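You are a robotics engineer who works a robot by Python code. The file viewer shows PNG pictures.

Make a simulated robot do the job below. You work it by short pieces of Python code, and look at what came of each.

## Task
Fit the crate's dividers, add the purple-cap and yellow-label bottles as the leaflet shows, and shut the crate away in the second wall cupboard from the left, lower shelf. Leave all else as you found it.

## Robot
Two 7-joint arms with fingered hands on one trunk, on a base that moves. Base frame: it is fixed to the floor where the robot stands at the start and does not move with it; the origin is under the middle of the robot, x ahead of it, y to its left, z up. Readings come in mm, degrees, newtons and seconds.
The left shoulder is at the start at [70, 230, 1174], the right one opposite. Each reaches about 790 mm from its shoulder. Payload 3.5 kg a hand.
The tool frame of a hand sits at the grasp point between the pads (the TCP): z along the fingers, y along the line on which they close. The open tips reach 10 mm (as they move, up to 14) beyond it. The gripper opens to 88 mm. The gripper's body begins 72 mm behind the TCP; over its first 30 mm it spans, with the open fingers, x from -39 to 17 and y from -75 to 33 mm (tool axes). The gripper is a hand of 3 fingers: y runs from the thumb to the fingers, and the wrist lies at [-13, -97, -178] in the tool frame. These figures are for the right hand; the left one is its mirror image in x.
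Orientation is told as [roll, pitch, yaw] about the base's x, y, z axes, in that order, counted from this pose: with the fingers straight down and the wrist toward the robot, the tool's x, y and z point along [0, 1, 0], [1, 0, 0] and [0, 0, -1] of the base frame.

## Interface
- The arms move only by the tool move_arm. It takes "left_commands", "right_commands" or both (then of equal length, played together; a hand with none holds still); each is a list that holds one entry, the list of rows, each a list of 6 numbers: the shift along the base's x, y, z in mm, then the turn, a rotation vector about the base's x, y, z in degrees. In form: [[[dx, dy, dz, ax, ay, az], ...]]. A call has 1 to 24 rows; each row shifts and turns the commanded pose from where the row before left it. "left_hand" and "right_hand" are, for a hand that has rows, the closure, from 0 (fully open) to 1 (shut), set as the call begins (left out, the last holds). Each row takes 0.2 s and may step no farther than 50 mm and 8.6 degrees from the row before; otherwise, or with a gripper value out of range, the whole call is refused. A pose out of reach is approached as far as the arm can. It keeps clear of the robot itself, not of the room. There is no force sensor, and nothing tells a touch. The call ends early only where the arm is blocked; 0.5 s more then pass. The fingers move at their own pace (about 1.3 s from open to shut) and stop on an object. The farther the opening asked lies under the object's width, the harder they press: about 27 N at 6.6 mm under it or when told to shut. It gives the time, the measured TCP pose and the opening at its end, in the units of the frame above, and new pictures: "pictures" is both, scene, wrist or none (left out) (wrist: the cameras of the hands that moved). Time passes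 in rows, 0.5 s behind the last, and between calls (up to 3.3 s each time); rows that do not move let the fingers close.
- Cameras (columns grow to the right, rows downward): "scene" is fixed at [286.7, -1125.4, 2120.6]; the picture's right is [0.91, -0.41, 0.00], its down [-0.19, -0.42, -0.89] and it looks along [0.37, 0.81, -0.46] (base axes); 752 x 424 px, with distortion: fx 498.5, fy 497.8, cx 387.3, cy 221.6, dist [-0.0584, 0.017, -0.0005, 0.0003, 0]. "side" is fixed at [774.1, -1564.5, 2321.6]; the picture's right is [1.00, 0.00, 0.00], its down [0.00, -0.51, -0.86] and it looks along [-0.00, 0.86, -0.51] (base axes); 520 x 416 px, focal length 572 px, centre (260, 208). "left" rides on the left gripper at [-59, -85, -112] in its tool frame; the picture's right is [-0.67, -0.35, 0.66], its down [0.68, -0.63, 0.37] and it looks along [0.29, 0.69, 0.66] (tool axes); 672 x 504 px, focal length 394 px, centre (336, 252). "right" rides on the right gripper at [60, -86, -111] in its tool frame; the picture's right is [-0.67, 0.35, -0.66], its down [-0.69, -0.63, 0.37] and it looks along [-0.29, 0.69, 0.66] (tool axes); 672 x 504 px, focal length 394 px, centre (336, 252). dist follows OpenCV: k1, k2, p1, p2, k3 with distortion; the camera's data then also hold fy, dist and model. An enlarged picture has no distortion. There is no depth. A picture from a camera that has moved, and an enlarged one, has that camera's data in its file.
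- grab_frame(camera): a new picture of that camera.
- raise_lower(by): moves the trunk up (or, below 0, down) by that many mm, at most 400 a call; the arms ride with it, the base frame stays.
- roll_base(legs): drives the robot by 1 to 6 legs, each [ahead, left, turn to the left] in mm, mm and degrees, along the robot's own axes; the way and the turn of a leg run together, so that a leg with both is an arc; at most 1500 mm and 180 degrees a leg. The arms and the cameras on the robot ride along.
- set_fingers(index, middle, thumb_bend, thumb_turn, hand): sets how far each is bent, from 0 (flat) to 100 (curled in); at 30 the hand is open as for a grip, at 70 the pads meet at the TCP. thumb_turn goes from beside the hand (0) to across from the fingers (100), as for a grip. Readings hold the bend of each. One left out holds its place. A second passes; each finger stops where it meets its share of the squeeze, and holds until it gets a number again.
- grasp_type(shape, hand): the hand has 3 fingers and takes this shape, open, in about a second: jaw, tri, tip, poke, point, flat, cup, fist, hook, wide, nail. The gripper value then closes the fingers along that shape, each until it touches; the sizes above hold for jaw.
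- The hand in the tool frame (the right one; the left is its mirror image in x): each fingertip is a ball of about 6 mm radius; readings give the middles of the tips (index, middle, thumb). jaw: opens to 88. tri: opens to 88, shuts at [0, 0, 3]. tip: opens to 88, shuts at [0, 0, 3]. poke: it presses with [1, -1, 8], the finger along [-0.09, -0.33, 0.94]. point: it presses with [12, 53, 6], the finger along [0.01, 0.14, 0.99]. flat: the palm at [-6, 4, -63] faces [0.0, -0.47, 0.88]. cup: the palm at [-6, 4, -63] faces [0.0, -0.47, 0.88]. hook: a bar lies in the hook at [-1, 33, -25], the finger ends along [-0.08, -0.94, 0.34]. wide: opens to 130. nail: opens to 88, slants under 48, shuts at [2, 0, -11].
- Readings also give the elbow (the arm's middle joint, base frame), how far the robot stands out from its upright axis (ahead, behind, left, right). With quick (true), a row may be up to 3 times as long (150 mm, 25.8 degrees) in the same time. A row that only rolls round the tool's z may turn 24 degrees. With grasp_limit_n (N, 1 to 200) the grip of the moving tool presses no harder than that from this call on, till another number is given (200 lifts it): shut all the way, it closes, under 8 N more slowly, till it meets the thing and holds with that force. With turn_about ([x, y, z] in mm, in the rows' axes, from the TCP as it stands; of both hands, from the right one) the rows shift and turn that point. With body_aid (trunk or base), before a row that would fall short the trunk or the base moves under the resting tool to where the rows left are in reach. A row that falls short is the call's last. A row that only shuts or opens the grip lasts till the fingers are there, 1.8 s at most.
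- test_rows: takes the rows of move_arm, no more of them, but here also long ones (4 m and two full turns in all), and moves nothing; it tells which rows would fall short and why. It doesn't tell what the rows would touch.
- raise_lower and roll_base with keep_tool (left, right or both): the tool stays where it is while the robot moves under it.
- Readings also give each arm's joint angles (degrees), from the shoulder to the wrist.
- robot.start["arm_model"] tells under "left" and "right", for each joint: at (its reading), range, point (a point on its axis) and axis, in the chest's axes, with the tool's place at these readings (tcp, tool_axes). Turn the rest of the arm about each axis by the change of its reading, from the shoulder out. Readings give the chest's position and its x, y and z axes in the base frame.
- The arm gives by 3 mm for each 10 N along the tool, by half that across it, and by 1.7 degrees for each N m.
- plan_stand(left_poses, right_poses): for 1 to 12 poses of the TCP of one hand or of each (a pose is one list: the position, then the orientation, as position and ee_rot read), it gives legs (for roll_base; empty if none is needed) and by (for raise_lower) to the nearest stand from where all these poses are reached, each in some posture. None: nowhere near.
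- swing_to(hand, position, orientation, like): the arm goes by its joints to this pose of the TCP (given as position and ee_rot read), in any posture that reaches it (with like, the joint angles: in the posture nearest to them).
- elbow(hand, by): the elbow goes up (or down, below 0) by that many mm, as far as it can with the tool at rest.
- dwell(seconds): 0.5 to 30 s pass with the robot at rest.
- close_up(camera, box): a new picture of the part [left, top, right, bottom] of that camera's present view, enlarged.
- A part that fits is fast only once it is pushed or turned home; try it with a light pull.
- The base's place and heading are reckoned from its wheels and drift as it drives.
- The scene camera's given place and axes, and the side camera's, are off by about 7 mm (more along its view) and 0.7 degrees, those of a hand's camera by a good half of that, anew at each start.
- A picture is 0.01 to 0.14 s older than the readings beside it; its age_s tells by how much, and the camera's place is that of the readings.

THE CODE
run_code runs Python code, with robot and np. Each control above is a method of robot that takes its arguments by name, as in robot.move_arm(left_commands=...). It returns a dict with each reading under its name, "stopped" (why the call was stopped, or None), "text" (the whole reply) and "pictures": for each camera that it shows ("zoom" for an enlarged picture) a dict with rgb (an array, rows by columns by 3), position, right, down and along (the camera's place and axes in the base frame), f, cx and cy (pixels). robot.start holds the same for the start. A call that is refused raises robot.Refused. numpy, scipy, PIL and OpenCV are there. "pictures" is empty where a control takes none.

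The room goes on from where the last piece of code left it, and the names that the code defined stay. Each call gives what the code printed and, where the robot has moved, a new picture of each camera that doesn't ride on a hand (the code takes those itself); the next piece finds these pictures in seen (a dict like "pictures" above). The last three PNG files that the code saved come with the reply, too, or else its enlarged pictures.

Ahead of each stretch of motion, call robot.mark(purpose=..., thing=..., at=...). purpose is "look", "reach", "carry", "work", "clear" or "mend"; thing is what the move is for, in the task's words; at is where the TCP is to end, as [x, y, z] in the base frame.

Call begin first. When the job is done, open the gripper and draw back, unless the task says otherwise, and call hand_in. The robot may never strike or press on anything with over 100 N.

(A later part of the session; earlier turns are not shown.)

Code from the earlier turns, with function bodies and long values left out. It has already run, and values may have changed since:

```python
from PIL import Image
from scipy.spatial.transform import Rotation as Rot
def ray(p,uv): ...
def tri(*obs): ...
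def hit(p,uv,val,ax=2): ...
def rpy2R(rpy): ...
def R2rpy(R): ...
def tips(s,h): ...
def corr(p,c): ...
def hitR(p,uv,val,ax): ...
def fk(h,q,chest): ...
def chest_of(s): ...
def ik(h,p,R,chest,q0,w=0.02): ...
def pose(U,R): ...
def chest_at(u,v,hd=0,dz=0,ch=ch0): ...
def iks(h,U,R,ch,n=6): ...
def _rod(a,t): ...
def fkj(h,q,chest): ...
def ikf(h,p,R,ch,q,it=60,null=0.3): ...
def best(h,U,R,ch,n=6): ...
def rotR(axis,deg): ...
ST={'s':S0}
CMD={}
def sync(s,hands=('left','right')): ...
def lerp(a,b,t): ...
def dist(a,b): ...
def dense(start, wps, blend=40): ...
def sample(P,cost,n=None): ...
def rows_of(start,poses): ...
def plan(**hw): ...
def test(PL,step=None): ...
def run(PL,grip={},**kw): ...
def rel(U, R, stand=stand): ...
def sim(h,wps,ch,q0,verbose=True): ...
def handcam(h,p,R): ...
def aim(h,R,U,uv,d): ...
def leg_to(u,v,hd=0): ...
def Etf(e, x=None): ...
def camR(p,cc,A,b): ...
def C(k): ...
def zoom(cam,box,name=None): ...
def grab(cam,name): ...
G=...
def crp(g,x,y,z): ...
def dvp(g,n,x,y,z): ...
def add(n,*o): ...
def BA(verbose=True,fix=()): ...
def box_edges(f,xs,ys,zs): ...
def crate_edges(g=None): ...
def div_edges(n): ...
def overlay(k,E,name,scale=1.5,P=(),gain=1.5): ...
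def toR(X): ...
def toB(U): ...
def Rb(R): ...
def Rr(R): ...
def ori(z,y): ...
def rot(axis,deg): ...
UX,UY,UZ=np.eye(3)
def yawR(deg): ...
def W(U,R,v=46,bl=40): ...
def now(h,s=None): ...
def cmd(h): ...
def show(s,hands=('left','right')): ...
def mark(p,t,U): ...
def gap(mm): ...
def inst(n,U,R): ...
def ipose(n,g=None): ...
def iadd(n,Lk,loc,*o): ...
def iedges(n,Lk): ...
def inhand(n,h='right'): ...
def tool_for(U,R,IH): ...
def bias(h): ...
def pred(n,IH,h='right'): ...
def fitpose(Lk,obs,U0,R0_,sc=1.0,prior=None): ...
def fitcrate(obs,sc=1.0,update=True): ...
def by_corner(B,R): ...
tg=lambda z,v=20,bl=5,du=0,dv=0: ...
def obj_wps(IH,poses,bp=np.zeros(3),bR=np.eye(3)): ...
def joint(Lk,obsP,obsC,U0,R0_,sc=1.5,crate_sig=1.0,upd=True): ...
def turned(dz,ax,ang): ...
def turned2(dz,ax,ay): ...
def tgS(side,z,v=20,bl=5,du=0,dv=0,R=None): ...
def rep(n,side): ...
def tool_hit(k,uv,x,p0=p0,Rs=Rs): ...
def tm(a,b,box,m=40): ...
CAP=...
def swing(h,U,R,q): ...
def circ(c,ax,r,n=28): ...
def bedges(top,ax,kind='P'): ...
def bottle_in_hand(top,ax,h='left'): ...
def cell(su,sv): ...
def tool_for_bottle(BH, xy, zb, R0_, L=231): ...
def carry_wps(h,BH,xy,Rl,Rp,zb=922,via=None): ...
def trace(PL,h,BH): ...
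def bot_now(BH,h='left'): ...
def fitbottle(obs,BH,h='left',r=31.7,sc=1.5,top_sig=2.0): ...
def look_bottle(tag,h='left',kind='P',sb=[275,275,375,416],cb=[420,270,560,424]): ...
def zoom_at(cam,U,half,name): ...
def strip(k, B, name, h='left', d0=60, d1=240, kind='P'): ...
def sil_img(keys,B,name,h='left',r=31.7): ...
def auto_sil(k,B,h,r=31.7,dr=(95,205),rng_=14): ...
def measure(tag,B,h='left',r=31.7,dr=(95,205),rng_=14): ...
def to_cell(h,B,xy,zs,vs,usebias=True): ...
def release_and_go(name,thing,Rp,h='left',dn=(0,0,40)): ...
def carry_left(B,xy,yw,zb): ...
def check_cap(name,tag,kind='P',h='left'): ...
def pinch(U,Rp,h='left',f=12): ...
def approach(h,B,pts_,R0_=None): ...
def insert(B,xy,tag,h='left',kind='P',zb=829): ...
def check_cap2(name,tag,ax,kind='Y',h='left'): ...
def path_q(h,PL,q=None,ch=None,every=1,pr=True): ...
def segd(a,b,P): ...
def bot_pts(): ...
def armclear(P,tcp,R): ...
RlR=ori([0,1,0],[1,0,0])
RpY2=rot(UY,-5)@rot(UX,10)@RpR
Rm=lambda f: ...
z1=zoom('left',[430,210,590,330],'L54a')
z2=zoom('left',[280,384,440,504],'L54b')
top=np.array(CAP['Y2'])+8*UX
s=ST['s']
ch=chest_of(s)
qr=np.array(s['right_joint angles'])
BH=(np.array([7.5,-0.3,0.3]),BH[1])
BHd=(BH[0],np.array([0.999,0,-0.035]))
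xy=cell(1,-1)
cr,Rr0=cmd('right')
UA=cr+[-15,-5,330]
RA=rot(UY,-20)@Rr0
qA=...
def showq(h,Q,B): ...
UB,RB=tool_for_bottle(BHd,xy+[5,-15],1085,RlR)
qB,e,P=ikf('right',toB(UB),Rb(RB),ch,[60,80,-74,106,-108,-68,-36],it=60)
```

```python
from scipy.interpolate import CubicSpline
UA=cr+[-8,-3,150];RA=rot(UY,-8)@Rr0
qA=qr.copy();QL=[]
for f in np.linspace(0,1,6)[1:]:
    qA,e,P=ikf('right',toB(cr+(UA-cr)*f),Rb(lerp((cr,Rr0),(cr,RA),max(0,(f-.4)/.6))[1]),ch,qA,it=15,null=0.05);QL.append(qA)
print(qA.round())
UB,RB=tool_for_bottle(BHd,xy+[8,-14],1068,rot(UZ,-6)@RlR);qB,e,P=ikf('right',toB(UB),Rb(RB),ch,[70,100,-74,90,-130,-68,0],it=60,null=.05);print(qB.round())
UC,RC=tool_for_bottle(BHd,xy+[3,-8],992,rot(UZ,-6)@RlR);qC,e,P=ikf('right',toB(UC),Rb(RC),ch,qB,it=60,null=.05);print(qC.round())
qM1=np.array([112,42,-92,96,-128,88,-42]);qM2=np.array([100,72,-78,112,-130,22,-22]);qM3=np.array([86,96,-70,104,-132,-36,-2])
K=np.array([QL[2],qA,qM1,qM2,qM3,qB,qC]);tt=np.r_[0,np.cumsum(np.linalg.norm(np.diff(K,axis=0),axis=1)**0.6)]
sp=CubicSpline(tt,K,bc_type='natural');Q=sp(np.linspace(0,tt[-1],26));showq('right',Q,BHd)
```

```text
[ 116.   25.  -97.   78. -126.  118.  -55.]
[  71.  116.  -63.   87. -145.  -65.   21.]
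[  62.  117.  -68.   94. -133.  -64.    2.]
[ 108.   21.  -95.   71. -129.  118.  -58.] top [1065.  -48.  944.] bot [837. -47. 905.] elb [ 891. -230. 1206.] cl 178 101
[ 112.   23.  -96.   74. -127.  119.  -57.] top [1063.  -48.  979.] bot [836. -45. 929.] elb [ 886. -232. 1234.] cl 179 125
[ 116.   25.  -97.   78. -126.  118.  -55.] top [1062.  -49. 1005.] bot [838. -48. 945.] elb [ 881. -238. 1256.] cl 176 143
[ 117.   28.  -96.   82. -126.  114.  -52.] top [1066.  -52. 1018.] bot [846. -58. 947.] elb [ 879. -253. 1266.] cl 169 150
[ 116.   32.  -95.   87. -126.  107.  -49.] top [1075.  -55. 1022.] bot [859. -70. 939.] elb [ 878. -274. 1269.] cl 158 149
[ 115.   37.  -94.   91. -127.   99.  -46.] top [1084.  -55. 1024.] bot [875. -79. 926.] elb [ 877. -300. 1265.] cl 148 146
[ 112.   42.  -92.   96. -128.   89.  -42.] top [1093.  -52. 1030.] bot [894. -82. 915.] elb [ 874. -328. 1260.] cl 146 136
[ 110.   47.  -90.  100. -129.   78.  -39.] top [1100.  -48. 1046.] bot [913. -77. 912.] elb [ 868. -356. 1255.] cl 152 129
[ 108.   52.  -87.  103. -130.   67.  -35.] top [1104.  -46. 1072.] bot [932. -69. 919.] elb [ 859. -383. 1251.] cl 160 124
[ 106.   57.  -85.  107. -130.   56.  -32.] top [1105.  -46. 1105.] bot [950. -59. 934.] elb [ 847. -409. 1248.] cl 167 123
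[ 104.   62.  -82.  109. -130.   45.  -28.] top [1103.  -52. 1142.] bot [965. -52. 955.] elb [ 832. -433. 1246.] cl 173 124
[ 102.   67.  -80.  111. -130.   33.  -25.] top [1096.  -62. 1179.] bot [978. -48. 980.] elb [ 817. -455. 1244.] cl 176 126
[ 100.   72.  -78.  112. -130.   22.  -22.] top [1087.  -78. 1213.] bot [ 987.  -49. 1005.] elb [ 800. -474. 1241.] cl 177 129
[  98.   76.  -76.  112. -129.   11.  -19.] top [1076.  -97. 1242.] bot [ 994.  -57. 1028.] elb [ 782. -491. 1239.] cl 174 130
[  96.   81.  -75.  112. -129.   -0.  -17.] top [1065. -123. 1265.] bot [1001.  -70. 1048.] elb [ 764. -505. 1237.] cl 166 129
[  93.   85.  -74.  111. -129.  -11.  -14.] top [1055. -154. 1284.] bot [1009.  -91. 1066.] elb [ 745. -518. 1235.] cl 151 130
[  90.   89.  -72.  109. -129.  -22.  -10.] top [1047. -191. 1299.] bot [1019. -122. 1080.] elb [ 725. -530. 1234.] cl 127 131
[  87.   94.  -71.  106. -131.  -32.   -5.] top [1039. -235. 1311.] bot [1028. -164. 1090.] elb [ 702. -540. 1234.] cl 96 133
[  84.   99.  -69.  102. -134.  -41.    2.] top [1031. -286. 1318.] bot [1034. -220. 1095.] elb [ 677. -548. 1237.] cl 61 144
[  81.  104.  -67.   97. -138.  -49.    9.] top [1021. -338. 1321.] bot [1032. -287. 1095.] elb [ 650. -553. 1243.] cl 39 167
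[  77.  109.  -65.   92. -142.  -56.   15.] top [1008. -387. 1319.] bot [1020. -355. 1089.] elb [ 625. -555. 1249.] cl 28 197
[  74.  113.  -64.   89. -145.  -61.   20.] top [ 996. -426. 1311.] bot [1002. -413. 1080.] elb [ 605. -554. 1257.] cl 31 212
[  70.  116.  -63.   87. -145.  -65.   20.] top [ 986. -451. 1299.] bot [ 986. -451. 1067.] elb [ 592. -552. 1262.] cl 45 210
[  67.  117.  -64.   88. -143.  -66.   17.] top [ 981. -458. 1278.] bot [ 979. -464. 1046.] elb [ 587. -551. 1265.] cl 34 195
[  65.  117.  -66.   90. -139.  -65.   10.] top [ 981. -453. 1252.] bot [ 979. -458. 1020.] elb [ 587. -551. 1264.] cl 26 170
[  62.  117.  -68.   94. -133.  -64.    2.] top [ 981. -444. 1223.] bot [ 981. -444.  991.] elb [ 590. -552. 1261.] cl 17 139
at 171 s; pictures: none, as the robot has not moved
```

```python
qA2=np.array([121,27,-98,79,-123,116,-54])
qM1=np.array([124,44,-95,93,-123,86,-42]);qM2=np.array([110,72,-81,107,-128,22,-21]);qM3=np.array([92,96,-70,101,-134,-36,2])
K=np.array([QL[2],qA2,qM1,qM2,qM3,qB,qC]);tt=np.r_[0,np.cumsum(np.linalg.norm(np.diff(K,axis=0),axis=1)**0.6)]
sp=CubicSpline(tt,K,bc_type='natural');Q=sp(np.linspace(0,tt[-1],400));showq('right',Q[::18],BHd)
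def resample(poses,vmax=44,amax=7.8,ease=(3,3)):
    d=np.array([max(np.linalg.norm(b[0]-a[0])/vmax,np.degrees(Rot.from_matrix(b[1]@a[1].T).magnitude())/amax) for a,b in zip(poses[:-1],poses[1:])])
    S=np.r_[0,np.cumsum(d)];f=np.minimum(1,np.minimum(0.4+0.6*S/ease[0],0.4+0.6*(S[-1]-S)/ease[1]))
    T=np.r_[0,np.cumsum(d/(0.5*(f[1:]+f[:-1])))];n=int(np.ceil(T[-1]));out=[]
    for x in np.linspace(0,T[-1],n+1)[1:]:
        i=min(np.searchsorted(T,x,side='left'),len(T)-1);i=max(i,1);out.append(lerp(poses[i-1],poses[i],min(1,(x-T[i-1])/max(T[i]-T[i-1],1e-9))))
    return out
fk=lambda q:fkj('right',q,ch)[:2]
p0=CMD['right'];pL=fk(Q[0])
poses=[lerp(p0,pL,f) for f in np.linspace(0,1,20)[:-1]]+[fk(q) for q in Q]
PL={'right':resample(poses)};print(len(PL['right']),toR(pL[0])-cr)
test(PL);o=path_q('right',PL,every=3)
```

```text
[ 108.   21.  -95.   71. -129.  118.  -58.] top [1065.  -48.  944.] bot [837. -47. 905.] elb [ 891. -230. 1206.] cl 178 101
[ 114.   23.  -97.   74. -126.  118.  -57.] top [1066.  -47.  993.] bot [841. -46. 939.] elb [ 884. -232. 1245.] cl 179 135
[ 120.   26.  -98.   78. -123.  117.  -55.] top [1068.  -49. 1035.] bot [846. -49. 965.] elb [ 874. -239. 1278.] cl 176 162
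[ 124.   30.  -98.   82. -122.  112.  -52.] top [1076.  -51. 1067.] bot [861. -57. 979.] elb [ 865. -254. 1301.] cl 169 179
[ 125.   35.  -98.   86. -122.  104.  -48.] top [1090.  -52. 1092.] bot [885. -65. 984.] elb [ 859. -277. 1313.] cl 161 188
[ 125.   40.  -96.   90. -122.   93.  -45.] top [1105.  -51. 1115.] bot [914. -70. 985.] elb [ 853. -305. 1317.] cl 158 192
[ 123.   46.  -94.   94. -123.   82.  -40.] top [1117.  -48. 1139.] bot [943. -68. 987.] elb [ 848. -334. 1316.] cl 160 194
[ 121.   52.  -92.   98. -124.   70.  -36.] top [1124.  -46. 1167.] bot [969. -60. 995.] elb [ 841. -364. 1310.] cl 167 193
[ 119.   57.  -89.  101. -126.   57.  -32.] top [1126.  -47. 1198.] bot [ 991.  -51. 1009.] elb [ 832. -394. 1302.] cl 179 189
[ 116.   63.  -86.  104. -127.   44.  -28.] top [1121.  -54. 1231.] bot [1008.  -43. 1029.] elb [ 820. -421. 1293.] cl 191 184
[ 112.   68.  -83.  106. -128.   32.  -24.] top [1111.  -68. 1265.] bot [1019.  -41. 1054.] elb [ 806. -447. 1283.] cl 200 181
[ 109.   73.  -80.  107. -128.   19.  -20.] top [1097.  -86. 1296.] bot [1026.  -44. 1080.] elb [ 790. -469. 1274.] cl 204 176
[ 106.   78.  -78.  108. -129.    6.  -16.] top [1081. -111. 1323.] bot [1029.  -55. 1104.] elb [ 773. -488. 1266.] cl 201 173
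[ 103.   83.  -76.  107. -129.   -6.  -12.] top [1064. -142. 1345.] bot [1032.  -74. 1125.] elb [ 754. -505. 1259.] cl 190 172
[  99.   87.  -74.  106. -130.  -18.   -7.] top [1050. -181. 1359.] bot [1036. -105. 1140.] elb [ 733. -520. 1253.] cl 171 169
[  95.   93.  -71.  103. -132.  -29.   -2.] top [1038. -229. 1366.] bot [1040. -151. 1147.] elb [ 709. -533. 1248.] cl 141 168
[  90.   98.  -69.   99. -135.  -40.    5.] top [1027. -284. 1363.] bot [1043. -214. 1142.] elb [ 680. -545. 1245.] cl 101 173
[  84.  104.  -66.   95. -140.  -49.   12.] top [1017. -344. 1351.] bot [1037. -292. 1126.] elb [ 649. -552. 1247.] cl 67 189
[  78.  110.  -64.   90. -143.  -57.   18.] top [1004. -398. 1333.] bot [1019. -369. 1103.] elb [ 621. -554. 1252.] cl 40 213
[  73.  114.  -63.   88. -145.  -63.   21.] top [ 991. -438. 1311.] bot [ 996. -430. 1079.] elb [ 600. -553. 1259.] cl 41 216
[  69.  117.  -64.   87. -144.  -65.   19.] top [ 983. -456. 1287.] bot [ 980. -461. 1055.] elb [ 589. -551. 1264.] cl 37 202
[  65.  117.  -65.   90. -140.  -65.   12.] top [ 980. -456. 1259.] bot [ 977. -462. 1027.] elb [ 587. -551. 1265.] cl 28 177
[  62.  117.  -68.   93. -134.  -64.    3.] top [ 981. -446. 1228.] bot [ 980. -447.  996.] elb [ 590. -552. 1262.] cl 19 144
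31 [-4.8 -1.8 90. ]
31 rows: every row is in reach
right fingertips at the last pose, as now bent (base frame): [[1048.0, -310.0, 1219.0], [1047.0, -311.0, 1205.0], [1010.0, -312.0, 1214.0]]
[1062.  -47.  873.] z [ 0.1  0.2 -1. ] elb [ 892. -216. 1155.] wr [1030.   18. 1062.] [ 100.   15.  -96.   63. -131.  114.  -58.] 0
[1058.  -48.  960.] z [ 0.1  0.2 -1. ] elb [ 884. -221. 1239.] wr [1016.   17. 1147.] [ 114.   21. -103.   72. -118.  111.  -54.] 0
[1075.  -52. 1077.] z [ 0.4  0.3 -0.9] elb [ 856. -259. 1319.] wr [ 984.  -10. 1254.] [ 127.   32. -102.   84. -117.  104.  -48.] 0
[1109.  -50. 1130.] z [ 0.5  0.6 -0.7] elb [ 847. -327. 1320.] wr [ 977.  -73. 1282.] [ 125.   45.  -96.   94. -122.   83.  -41.] 0
[1121.  -47. 1185.] z [ 0.4  0.8 -0.4] elb [ 836. -389. 1300.] wr [ 973. -137. 1291.] [ 118.   56.  -88.  101. -126.   61.  -34.] 0
[1110.  -65. 1252.] z [ 0.3  0.9 -0.1] elb [ 815. -445. 1269.] wr [ 969. -204. 1294.] [ 108.   67.  -77.  106. -128.   38.  -29.] 0
[1076. -115. 1320.] z [0.1 1.  0.2] elb [ 775. -493. 1249.] wr [ 965. -282. 1293.] [ 100.   78.  -70.  108. -112.    8.  -36.] 0
[1038. -228. 1358.] z [-0.1  0.9  0.3] elb [ 701. -527. 1274.] wr [ 960. -402. 1289.] [ 114.   93.  -95.  103. -120.  -35.   -9.] 0
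[1015. -355. 1340.] z [-0.   1.   0.2] elb [ 641. -550. 1259.] wr [ 926. -530. 1289.] [ 110.  106.  -96.   94. -137.  -53.   11.] 0
[ 984. -455. 1285.] z [ 0.1  1.  -0.1] elb [ 590. -556. 1252.] wr [ 868. -622. 1281.] [  98.  116.  -88.   88. -152.  -64.   23.] 0
[ 981. -445. 1216.] z [ 0.1  1.  -0. ] elb [ 588. -555. 1253.] wr [ 866. -612. 1209.] [  82.  116.  -87.   94. -138.  -62.    4.] 0
at 171 s; pictures: scene, side
```

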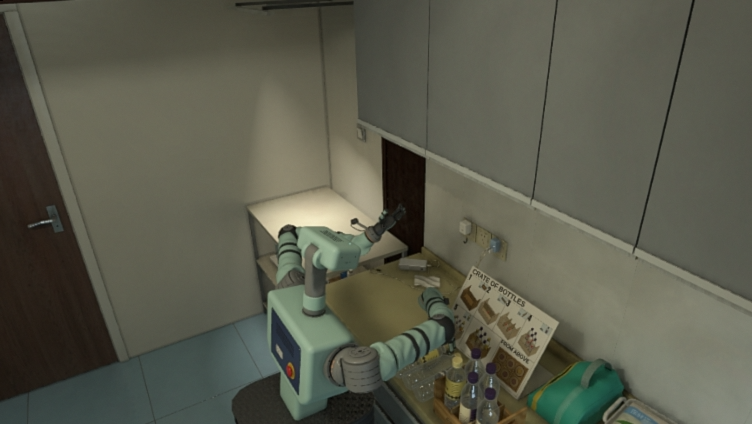

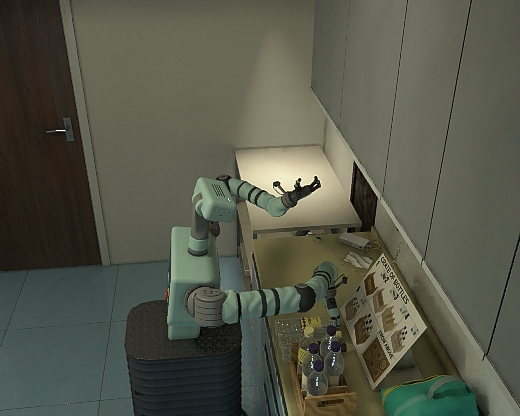

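```python
mark('carry','yellow-label bottle',[xy[0],xy[1],1052])
PLall=PL['right']
s=run({'right':PLall[:7]})
if not s['stopped'] and s['right_finger_gap']>20:
    s=run({'right':PLall[7:]})
    BH=measure('56',BHd,'right',r=31.7,dr=(70,205),rng_=22)
```

```text
right at [1072.1  -52.6 1073.7] z [ 0.362  0.276 -0.89 ] y [ 0.157 -0.96  -0.233] gap 25.1 err [-2.8 -0.3 -3.3] [-0.4 -0.1  0.1] 
   q [115.1, 32.5, -85.2, 85.3, -139.8, 122.7, -57.3] elbow [ 877.9 -277.  1270.7] tips [[6.1, 18.1, 2.6], [-9.2, 19.2, 3.4], [0.5, -17.5, 2.3]] bend [59.0, 58.0, 60.0, 100.0]
right at [ 981.1 -443.5 1213.3] z [ 0.11   0.993 -0.035] y [ 0.994 -0.11   0.003] gap 23.2 err [-0.1  1.6 -2.2] [-0.  -0.2 -0.3] 
   q [14.5, 67.7, 32.4, 93.1, -71.4, 73.6, -158.4] elbow [ 631.7 -552.6 1046.2] tips [[6.1, 18.1, 2.6], [-10.3, 18.3, 2.7], [0.3, -15.6, 1.8]] bend [59.0, 60.0, 61.0, 100.0]
si56 [12.   8.8 17.3]
sc56 [13.3  6.1  5.1]
res [-0.9  0.9  0.7  0.3 -2.   2.7  1.9  0.1] d [-2.2 -3.1 -4.2  4.7]
top [ 983.7 -445.4 1220.8] bottom [1004.9 -430.8  991.2] axis in hand [ 0.991 -0.081 -0.107]
at 180 s; pictures: scene, side, a.png
```

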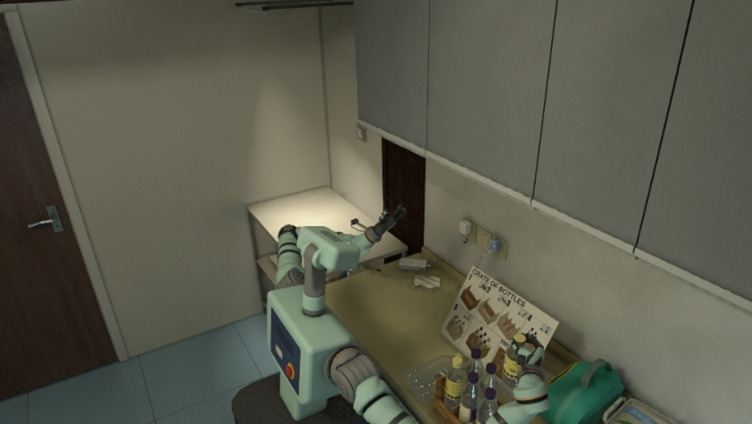

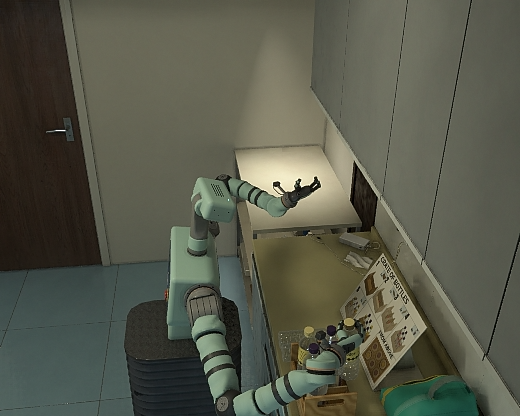

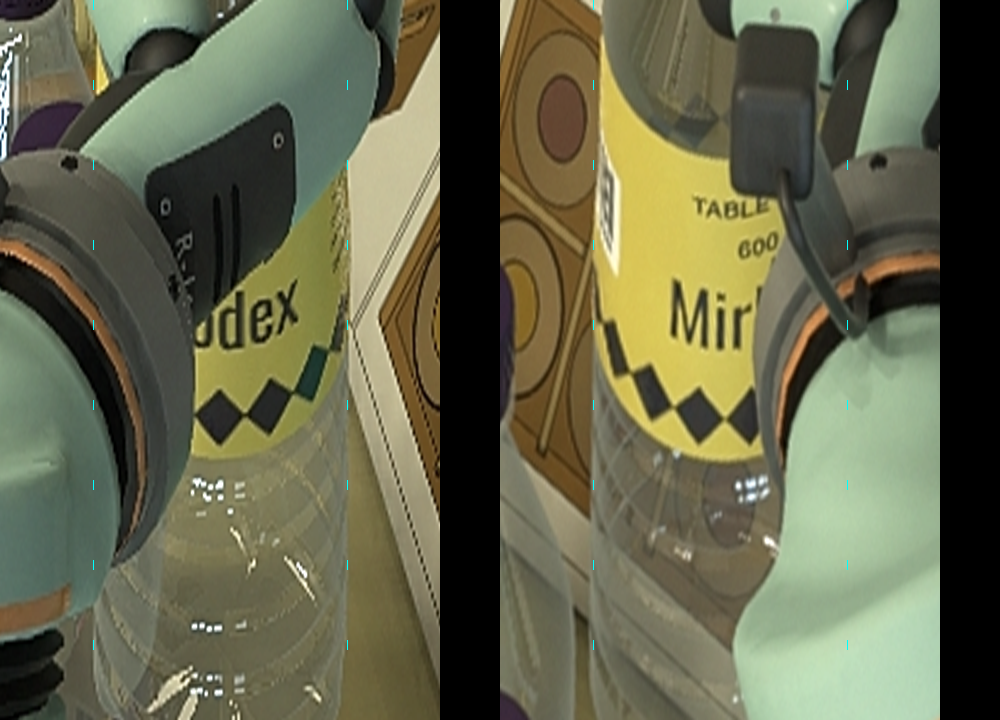

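```python
t,a=bot_now(BH,'right')
grab('right','R57');overlay('R57',bedges(t,a,'Y')+crate_edges(G) if False else bedges(t,a,'Y'),'a.png',2,gain=1.4)
zoom_at('side',t-a*135,48,'si57');zoom_at('scene',t-a*135,48,'sc57')
overlay('si57',bedges(t,a,'Y'),'b.png',1.6,gain=1.3);overlay('sc57',bedges(t,a,'Y'),'c.png',1.6,gain=1.3)
print(ST['s']['text'])
```

```text
t: 179.4
left_position: [950.9, 314.5, 1348.3]
left_ee_rot: [-148.2, 0.1, 7.7]
left_finger_gap: 46.3
left_shape: jaw
left_bend: [48.0, 49.0, 49.0, 100.0]
left_fingertips: [[-5.0, 30.0, 3.8], [8.8, 29.3, 2.8], [-0.4, -30.3, 3.0]]
left_joint angles: [60.2, 91.8, -44.4, 128.5, -48.1, -54.1, -57.6]
left_elbow: [620.8, 570.9, 1189.9]
right_position: [1028.9, -312.7, 1213.3]
right_ee_rot: [88.0, -0.2, 1.2]
right_finger_gap: 23.2
right_shape: jaw
right_bend: [59.0, 60.0, 61.0, 100.0]
right_fingertips: [[6.1, 18.1, 2.6], [-10.3, 18.3, 2.7], [0.3, -15.6, 1.8]]
right_joint angles: [14.5, 67.7, 32.4, 93.1, -71.4, 73.6, -158.4]
right_elbow: [696.8, -466.5, 1046.2]
right joints allow a turn about the tool's z of: [110.0, -10.0]
trunk travel left (down, up): [-227.0, 227.0]
robot x, y, heading: [518.5, 27.9, 7.4]
stands out: [524.0, 265.0, 587.0, 636.0]
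chest position: [532.5, 34.9, 1149.3]
chest axes: [[0.9816, 0.1291, -0.1409], [-0.1303, 0.9915, 0.0005], [0.1397, 0.0179, 0.99]]
at 180 s; pictures: a.png, b.png, c.png
```

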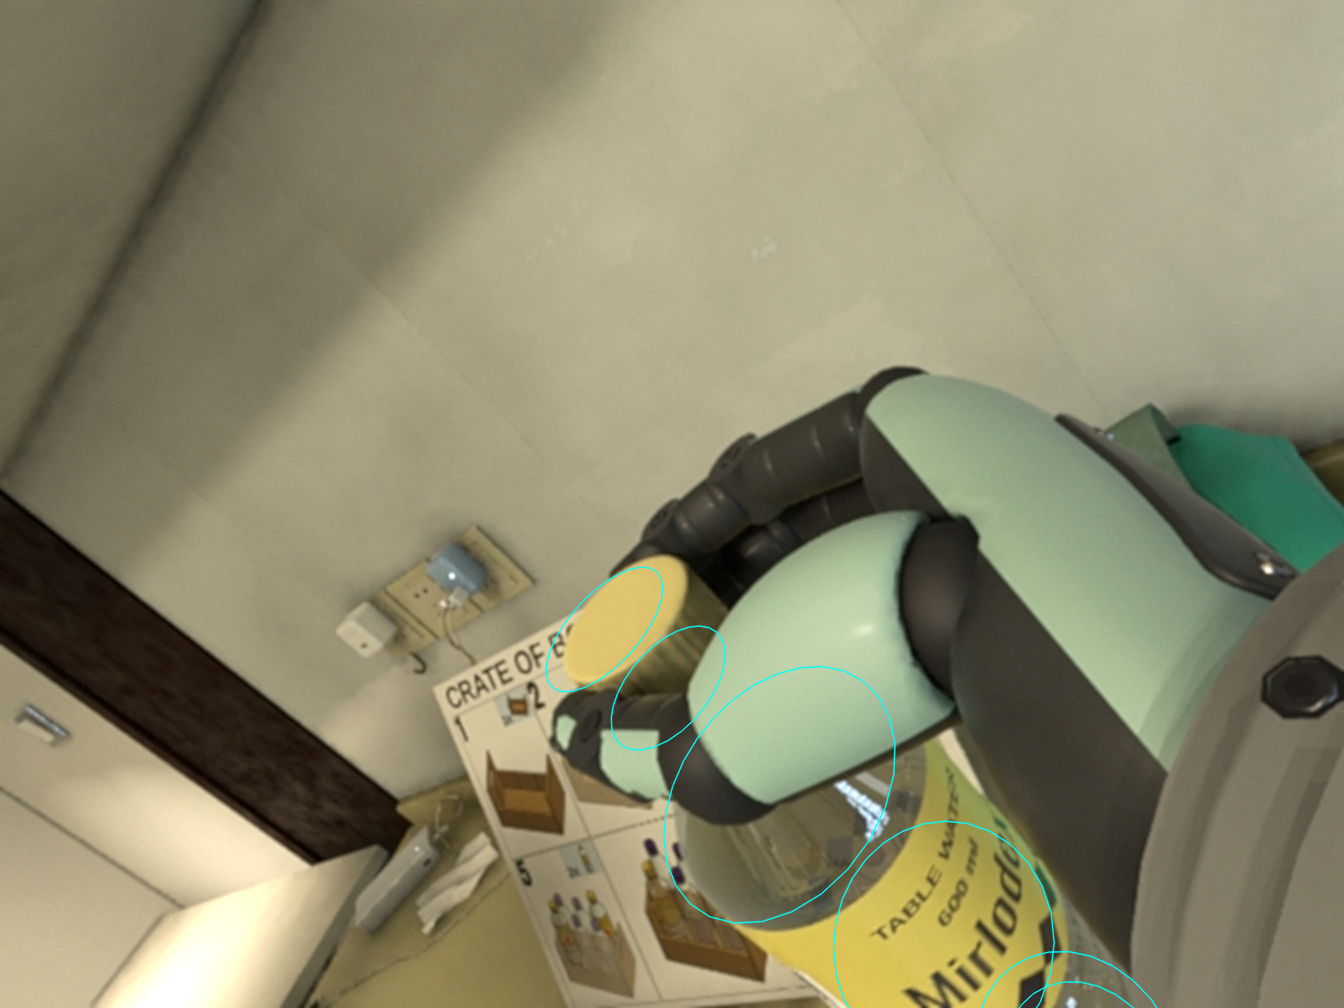

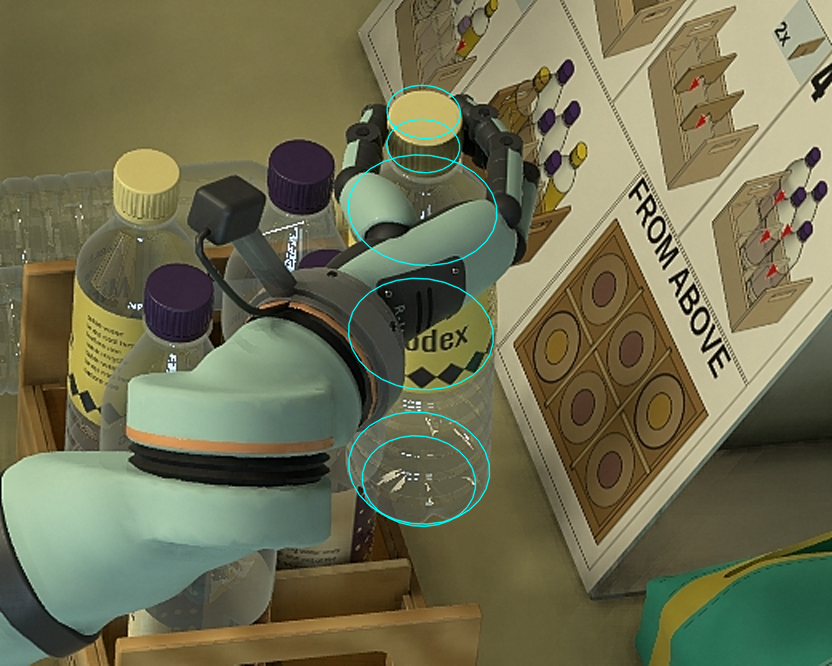

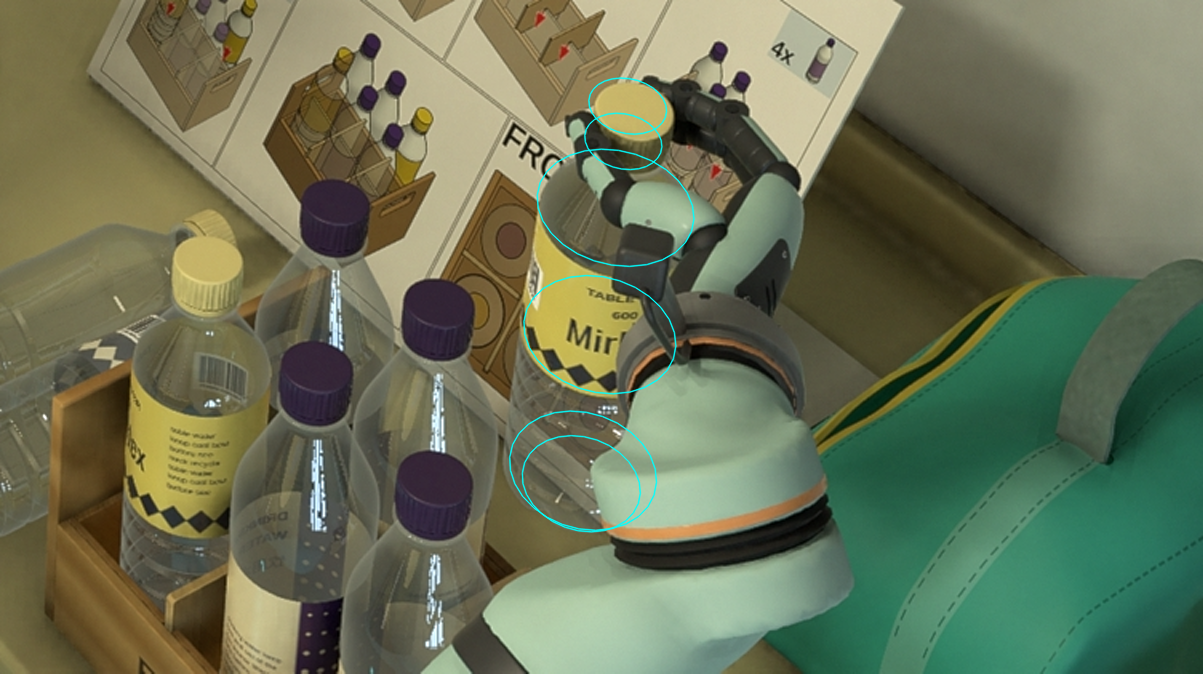

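```python
def tri2(obs):
    A=np.zeros((3,3));b=np.zeros(3);rs=[]
    for k,uv in obs:
        o,d=ray(C(k),np.array(uv,float));d=d/np.linalg.norm(d);M=np.eye(3)-np.outer(d,d);A+=M;b+=M@o;rs.append((o,d))
    X=np.linalg.solve(A,b);return X,[round(float(np.linalg.norm(np.cross(X-o,d))),1) for o,d in rs]
tp,res=tri2([('si57',(424/1.6,114.5/1.6)),('sc57',(633/1.6,107/1.6)),('R57',(627/2,620/2))]);print(tp,res,t)
bt=t-231*a;ax=(tp-bt)/np.linalg.norm(tp-bt)
BH=bottle_in_hand(tp,ax,'right');print(BH)
PL=approach('right',BH,[(xy+[2,-2],972,14),(xy,914,20)])
ok=test(PL);trace(PL,'right',BH)
```

```text
[ 984.5 -448.  1220.2] [1.6, 1.1, 2.3] [ 983.7 -445.4 1220.8]
(array([ 6.8,  3.9, -4.3]), array([ 1. , -0.1, -0.1]))
7 rows: every row is in reach
right fingertips at the last pose, as now bent (base frame): [[1038.0, -298.0, 1140.0], [1036.0, -300.0, 1125.0], [1004.0, -300.0, 1138.0]]
[ 984. -448. 1219.] bottom [1000. -433.  989.] low 986 wrist [ 865. -610. 1210.] [  16.   67.   32.   92.  -74.   76. -158.] 0
[ 982. -444. 1212.] bottom [ 992. -435.  982.] low 980 wrist [ 863. -606. 1211.] [  15.   67.   33.   94.  -76.   77. -157.] 0
[ 980. -440. 1203.] bottom [ 983. -438.  972.] low 972 wrist [ 861. -602. 1210.] [  14.   67.   33.   95.  -78.   78. -156.] 0
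[ 979. -438. 1187.] bottom [ 979. -438.  956.] low 956 wrist [ 860. -600. 1196.] [  13.   65.   33.   96.  -80.   78. -156.] 0
[ 979. -437. 1170.] bottom [ 979. -437.  939.] low 939 wrist [ 859. -600. 1179.] [  12.   63.   33.   97.  -81.   78. -158.] 0
[ 978. -437. 1153.] bottom [ 978. -437.  922.] low 922 wrist [ 859. -599. 1162.] [  11.   61.   33.   97.  -82.   79. -160.] 0
[ 978. -436. 1145.] bottom [ 978. -436.  914.] low 914 wrist [ 859. -599. 1154.] [  11.   60.   33.   97.  -82.   79. -160.] 0
at 180 s; pictures: scene, side
```

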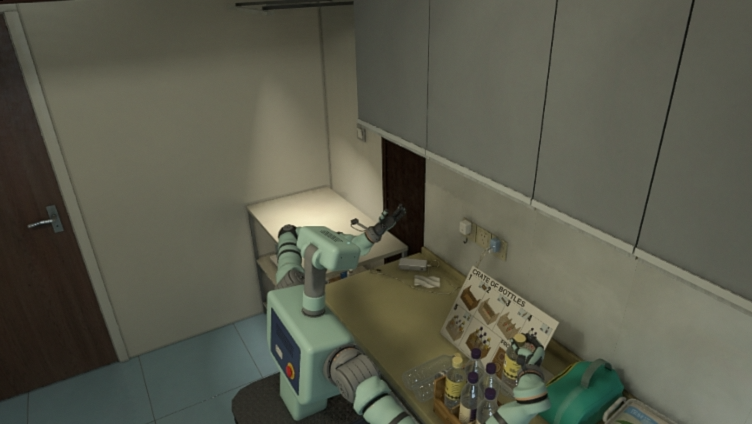

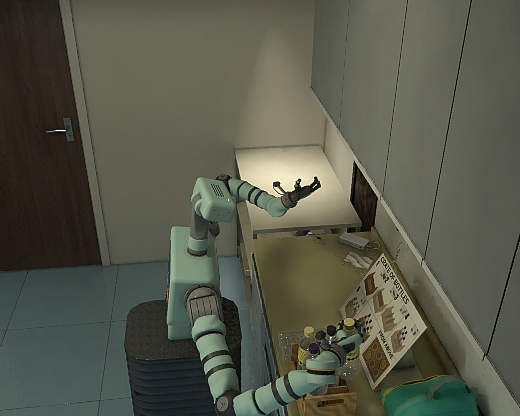

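```python
s=run(PL)
t,a=bot_now(BH,'right');print(t,t-231*a)
zoom_at('side',t-a*135,44,'si58');zoom_at('scene',t-a*135,44,'sc58')
overlay('si58',bedges(t,a,'Y'),'b.png',2,gain=1.3);overlay('sc58',bedges(t,a,'Y'),'c.png',1.8,gain=1.3)
grab('right','R58');overlay('R58',bedges(t,a,'Y'),'a.png',2,gain=1.4)
```

```text
right at [ 972.7 -432.6 1137. ] z [ 0.111  0.987 -0.118] y [ 0.99  -0.12  -0.073] gap 23.6 err [-1.2 -0.1 -1.1] [-0.  -0.2 -0.4] 
   q [6.5, 64.2, 30.9, 98.0, -74.5, 72.5, -161.2] elbow [ 601.8 -552.4 1026.3] tips [[5.1, 18.0, 2.4], [-10.0, 16.3, 2.4], [-1.4, -15.3, 2.3]] bend [60.0, 60.0, 60.0, 100.0]
[ 976.7 -436.6 1143.9] [ 977.5 -436.7  912.9]
at 182 s; pictures: scene, side, b.png, c.png, a.png
```

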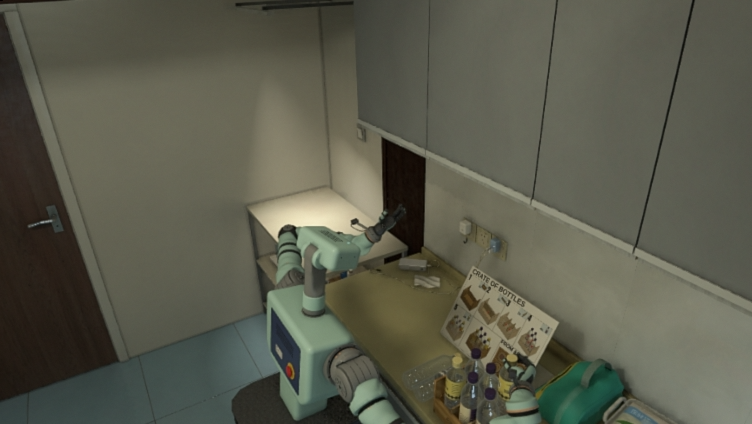

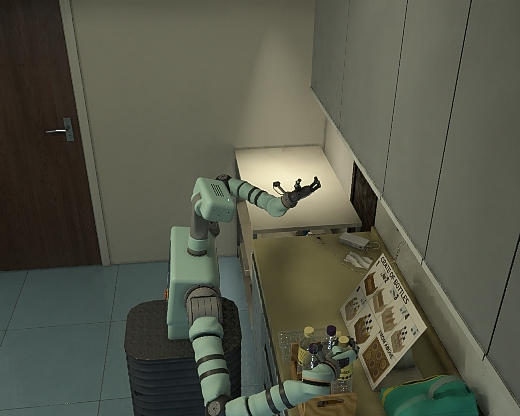

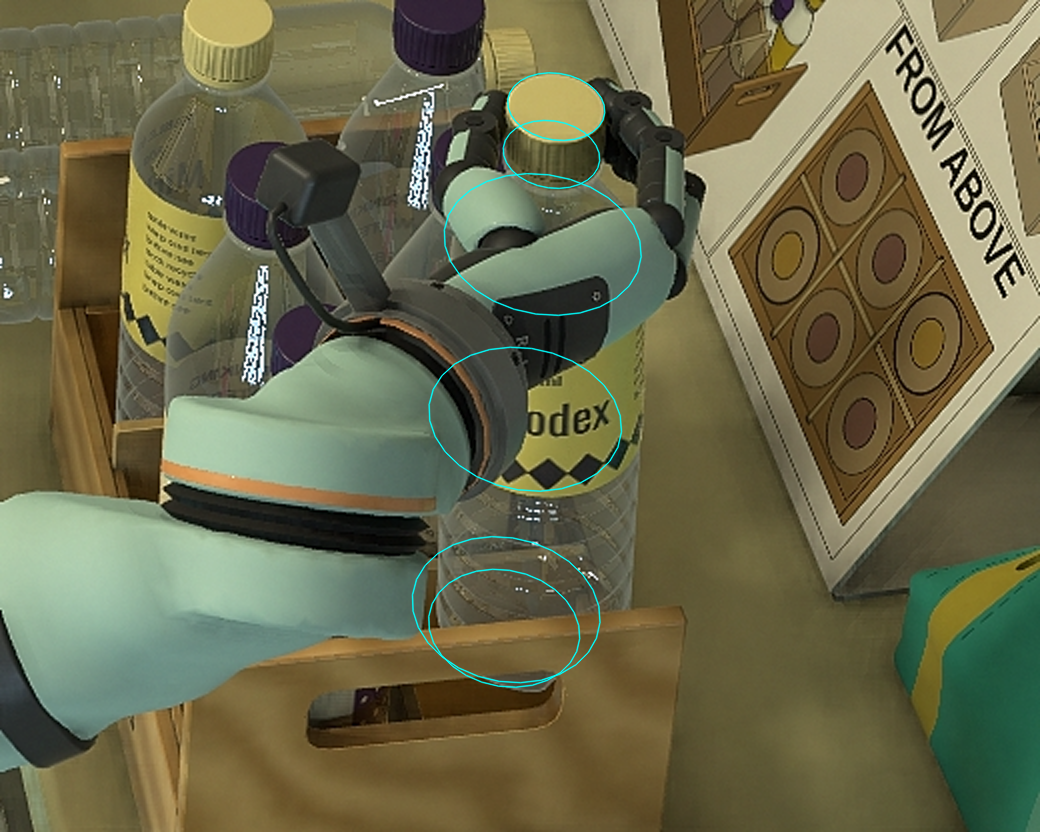

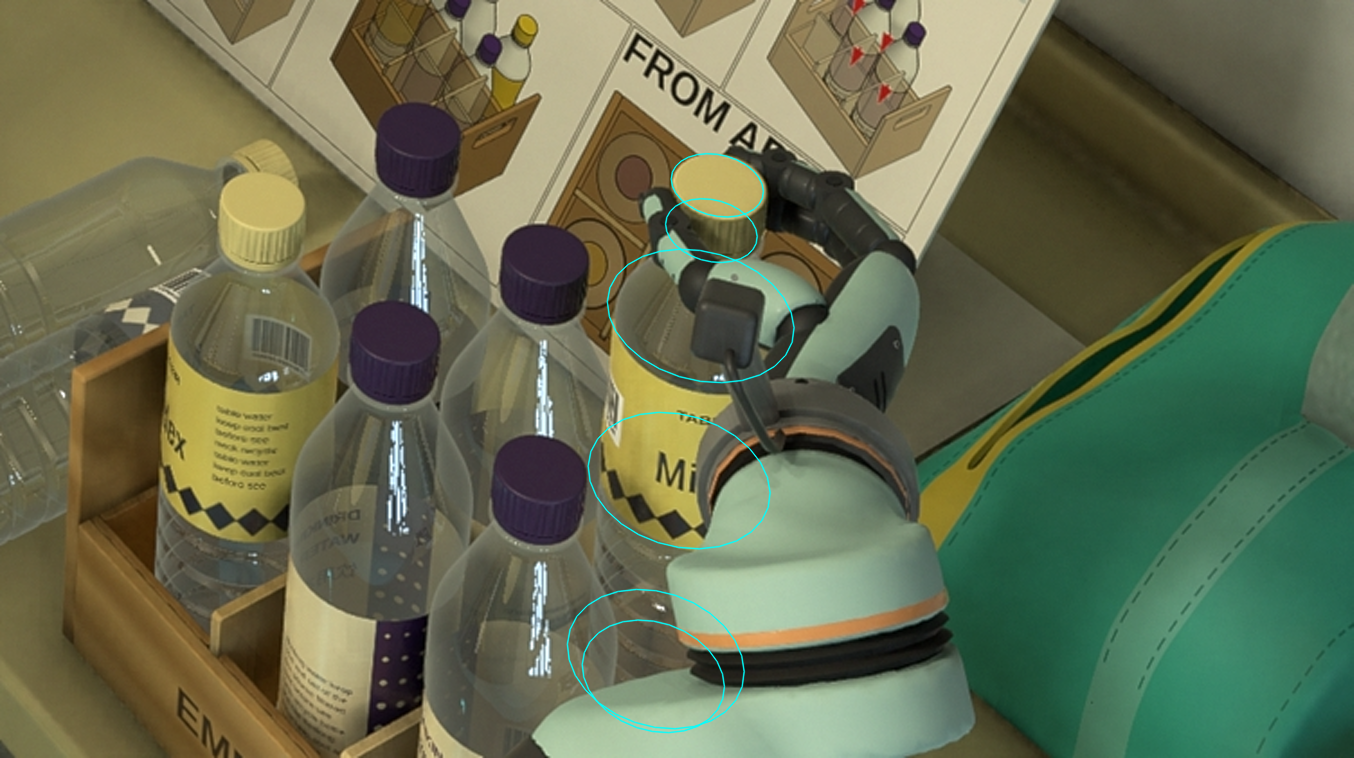

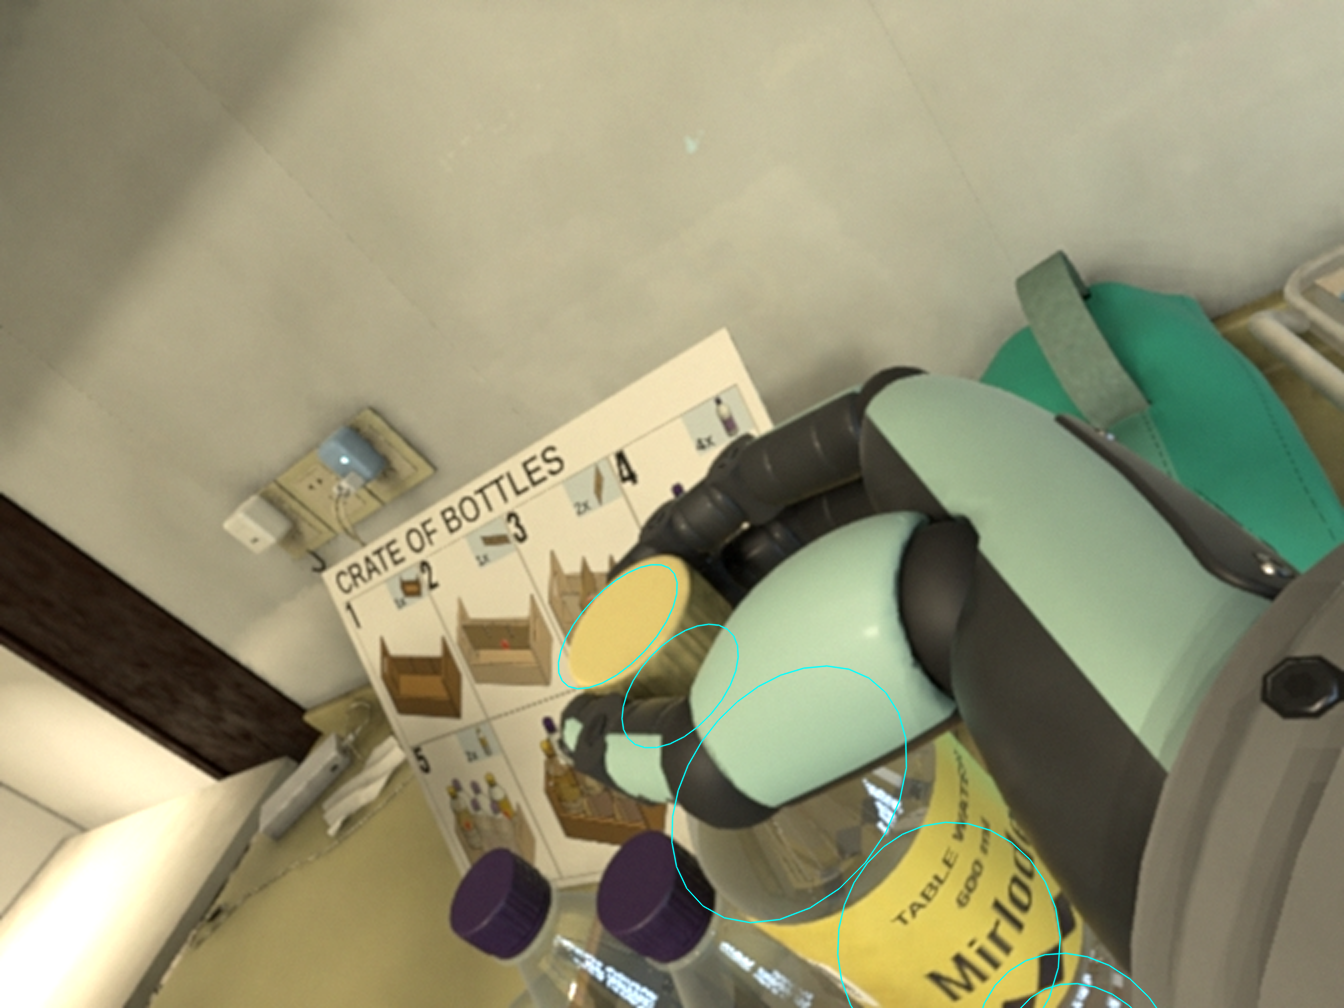

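```python
obs=[('si58',(633/2,560/2),31.7),('si58',(644/2,400/2),31.7),('si58',(438/2,560/2),31.7),('sc58',(608/1.8,370/1.8),31.7),('sc58',(597/1.8,500/1.8),31.7)]
B2=fitbottle(obs,BH,'right',31.7,sc=1,top_sig=0.6)
sil_img(['si58','sc58'],B2,'a.png','right',31.7)
t,a=bot_now(B2,'right');overlay('R58',bedges(t,a,'Y'),'b.png',1.5,gain=1.4)
```

```text
res [-0.1  0.5  0.2 -0.5  0.3] d [-0.1 -0.2  0.4  2.2]
top [ 976.8 -436.7 1143.9] bottom [ 986.3 -439.3  913.1] axis in hand [ 0.987 -0.115 -0.111]
at 182 s; pictures: a.png, b.png
```

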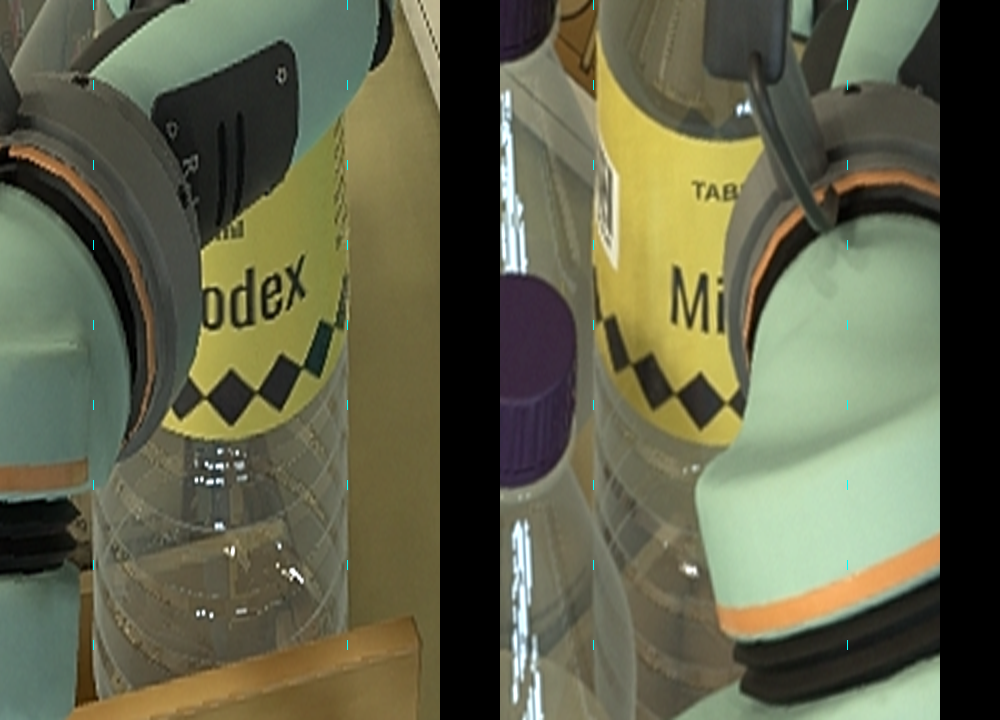

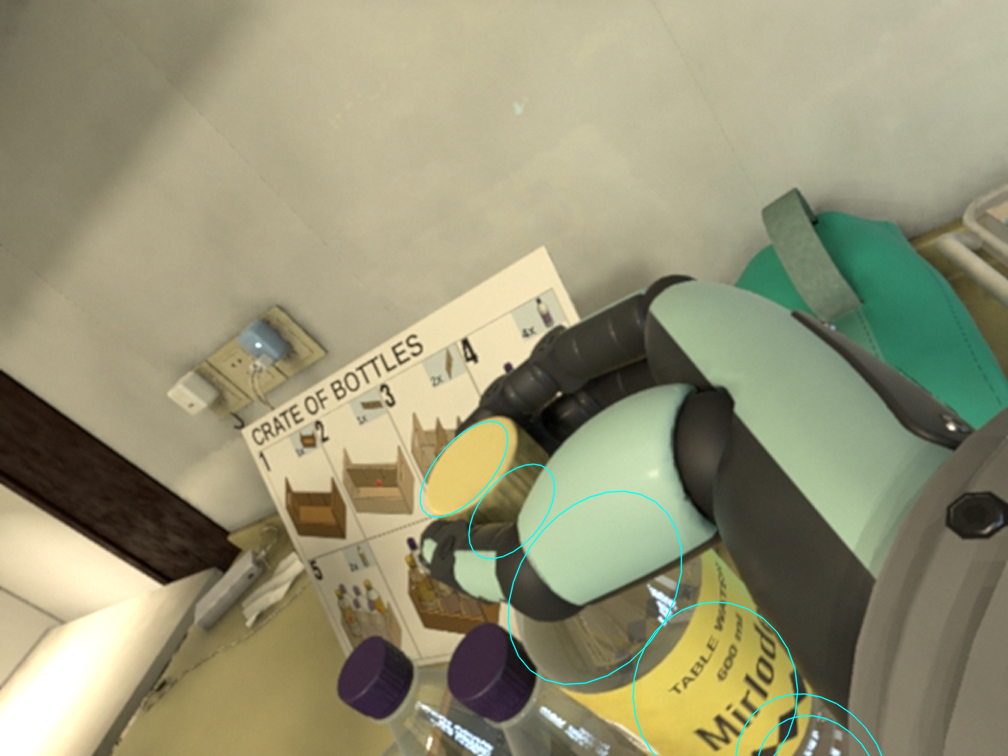

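```python
BH=B2
PL=to_cell('right',BH,xy+[-1.2,0],[911,904,886,829],[6,8,11,18])
if test(PL):
    s=run(PL);t,a=bot_now(BH,'right');print(t,t-231*a)
    zoom_at('side',t-a*115,42,'si59');zoom_at('scene',t-a*100,44,'sc59')
    overlay('si59',bedges(t,a,'Y'),'b.png',1.6,gain=1.3);overlay('sc59',bedges(t,a,'Y'),'c.png',1.5,gain=1.3)
    grab('right','R59');overlay('R59',bedges(t,a,'Y'),'a.png',1.5,gain=1.4)
```

```text
9 rows: every row is in reach
right fingertips at the last pose, as now bent (base frame): [[1036.0, -298.0, 1056.0], [1035.0, -300.0, 1041.0], [1004.0, -300.0, 1053.0]]
right at [ 973.  -430.2 1052.4] z [ 0.103  0.988 -0.111] y [ 0.987 -0.116 -0.115] gap 21.8 err [-0.5  2.  -2. ] [ 0.  -0.2 -0.3] 
   q [2.7, 57.1, 25.9, 96.4, -75.4, 71.8, -169.8] elbow [ 590.7 -534.6  990.9] tips [[5.1, 18.0, 2.4], [-9.7, 15.9, 2.9], [-1.4, -15.3, 2.3]] bend [61.0, 61.0, 61.0, 100.0]
[ 977.5 -434.4 1059.1] [ 977.5 -434.3  828.1]
at 184 s; pictures: scene, side, b.png, c.png, a.png
```

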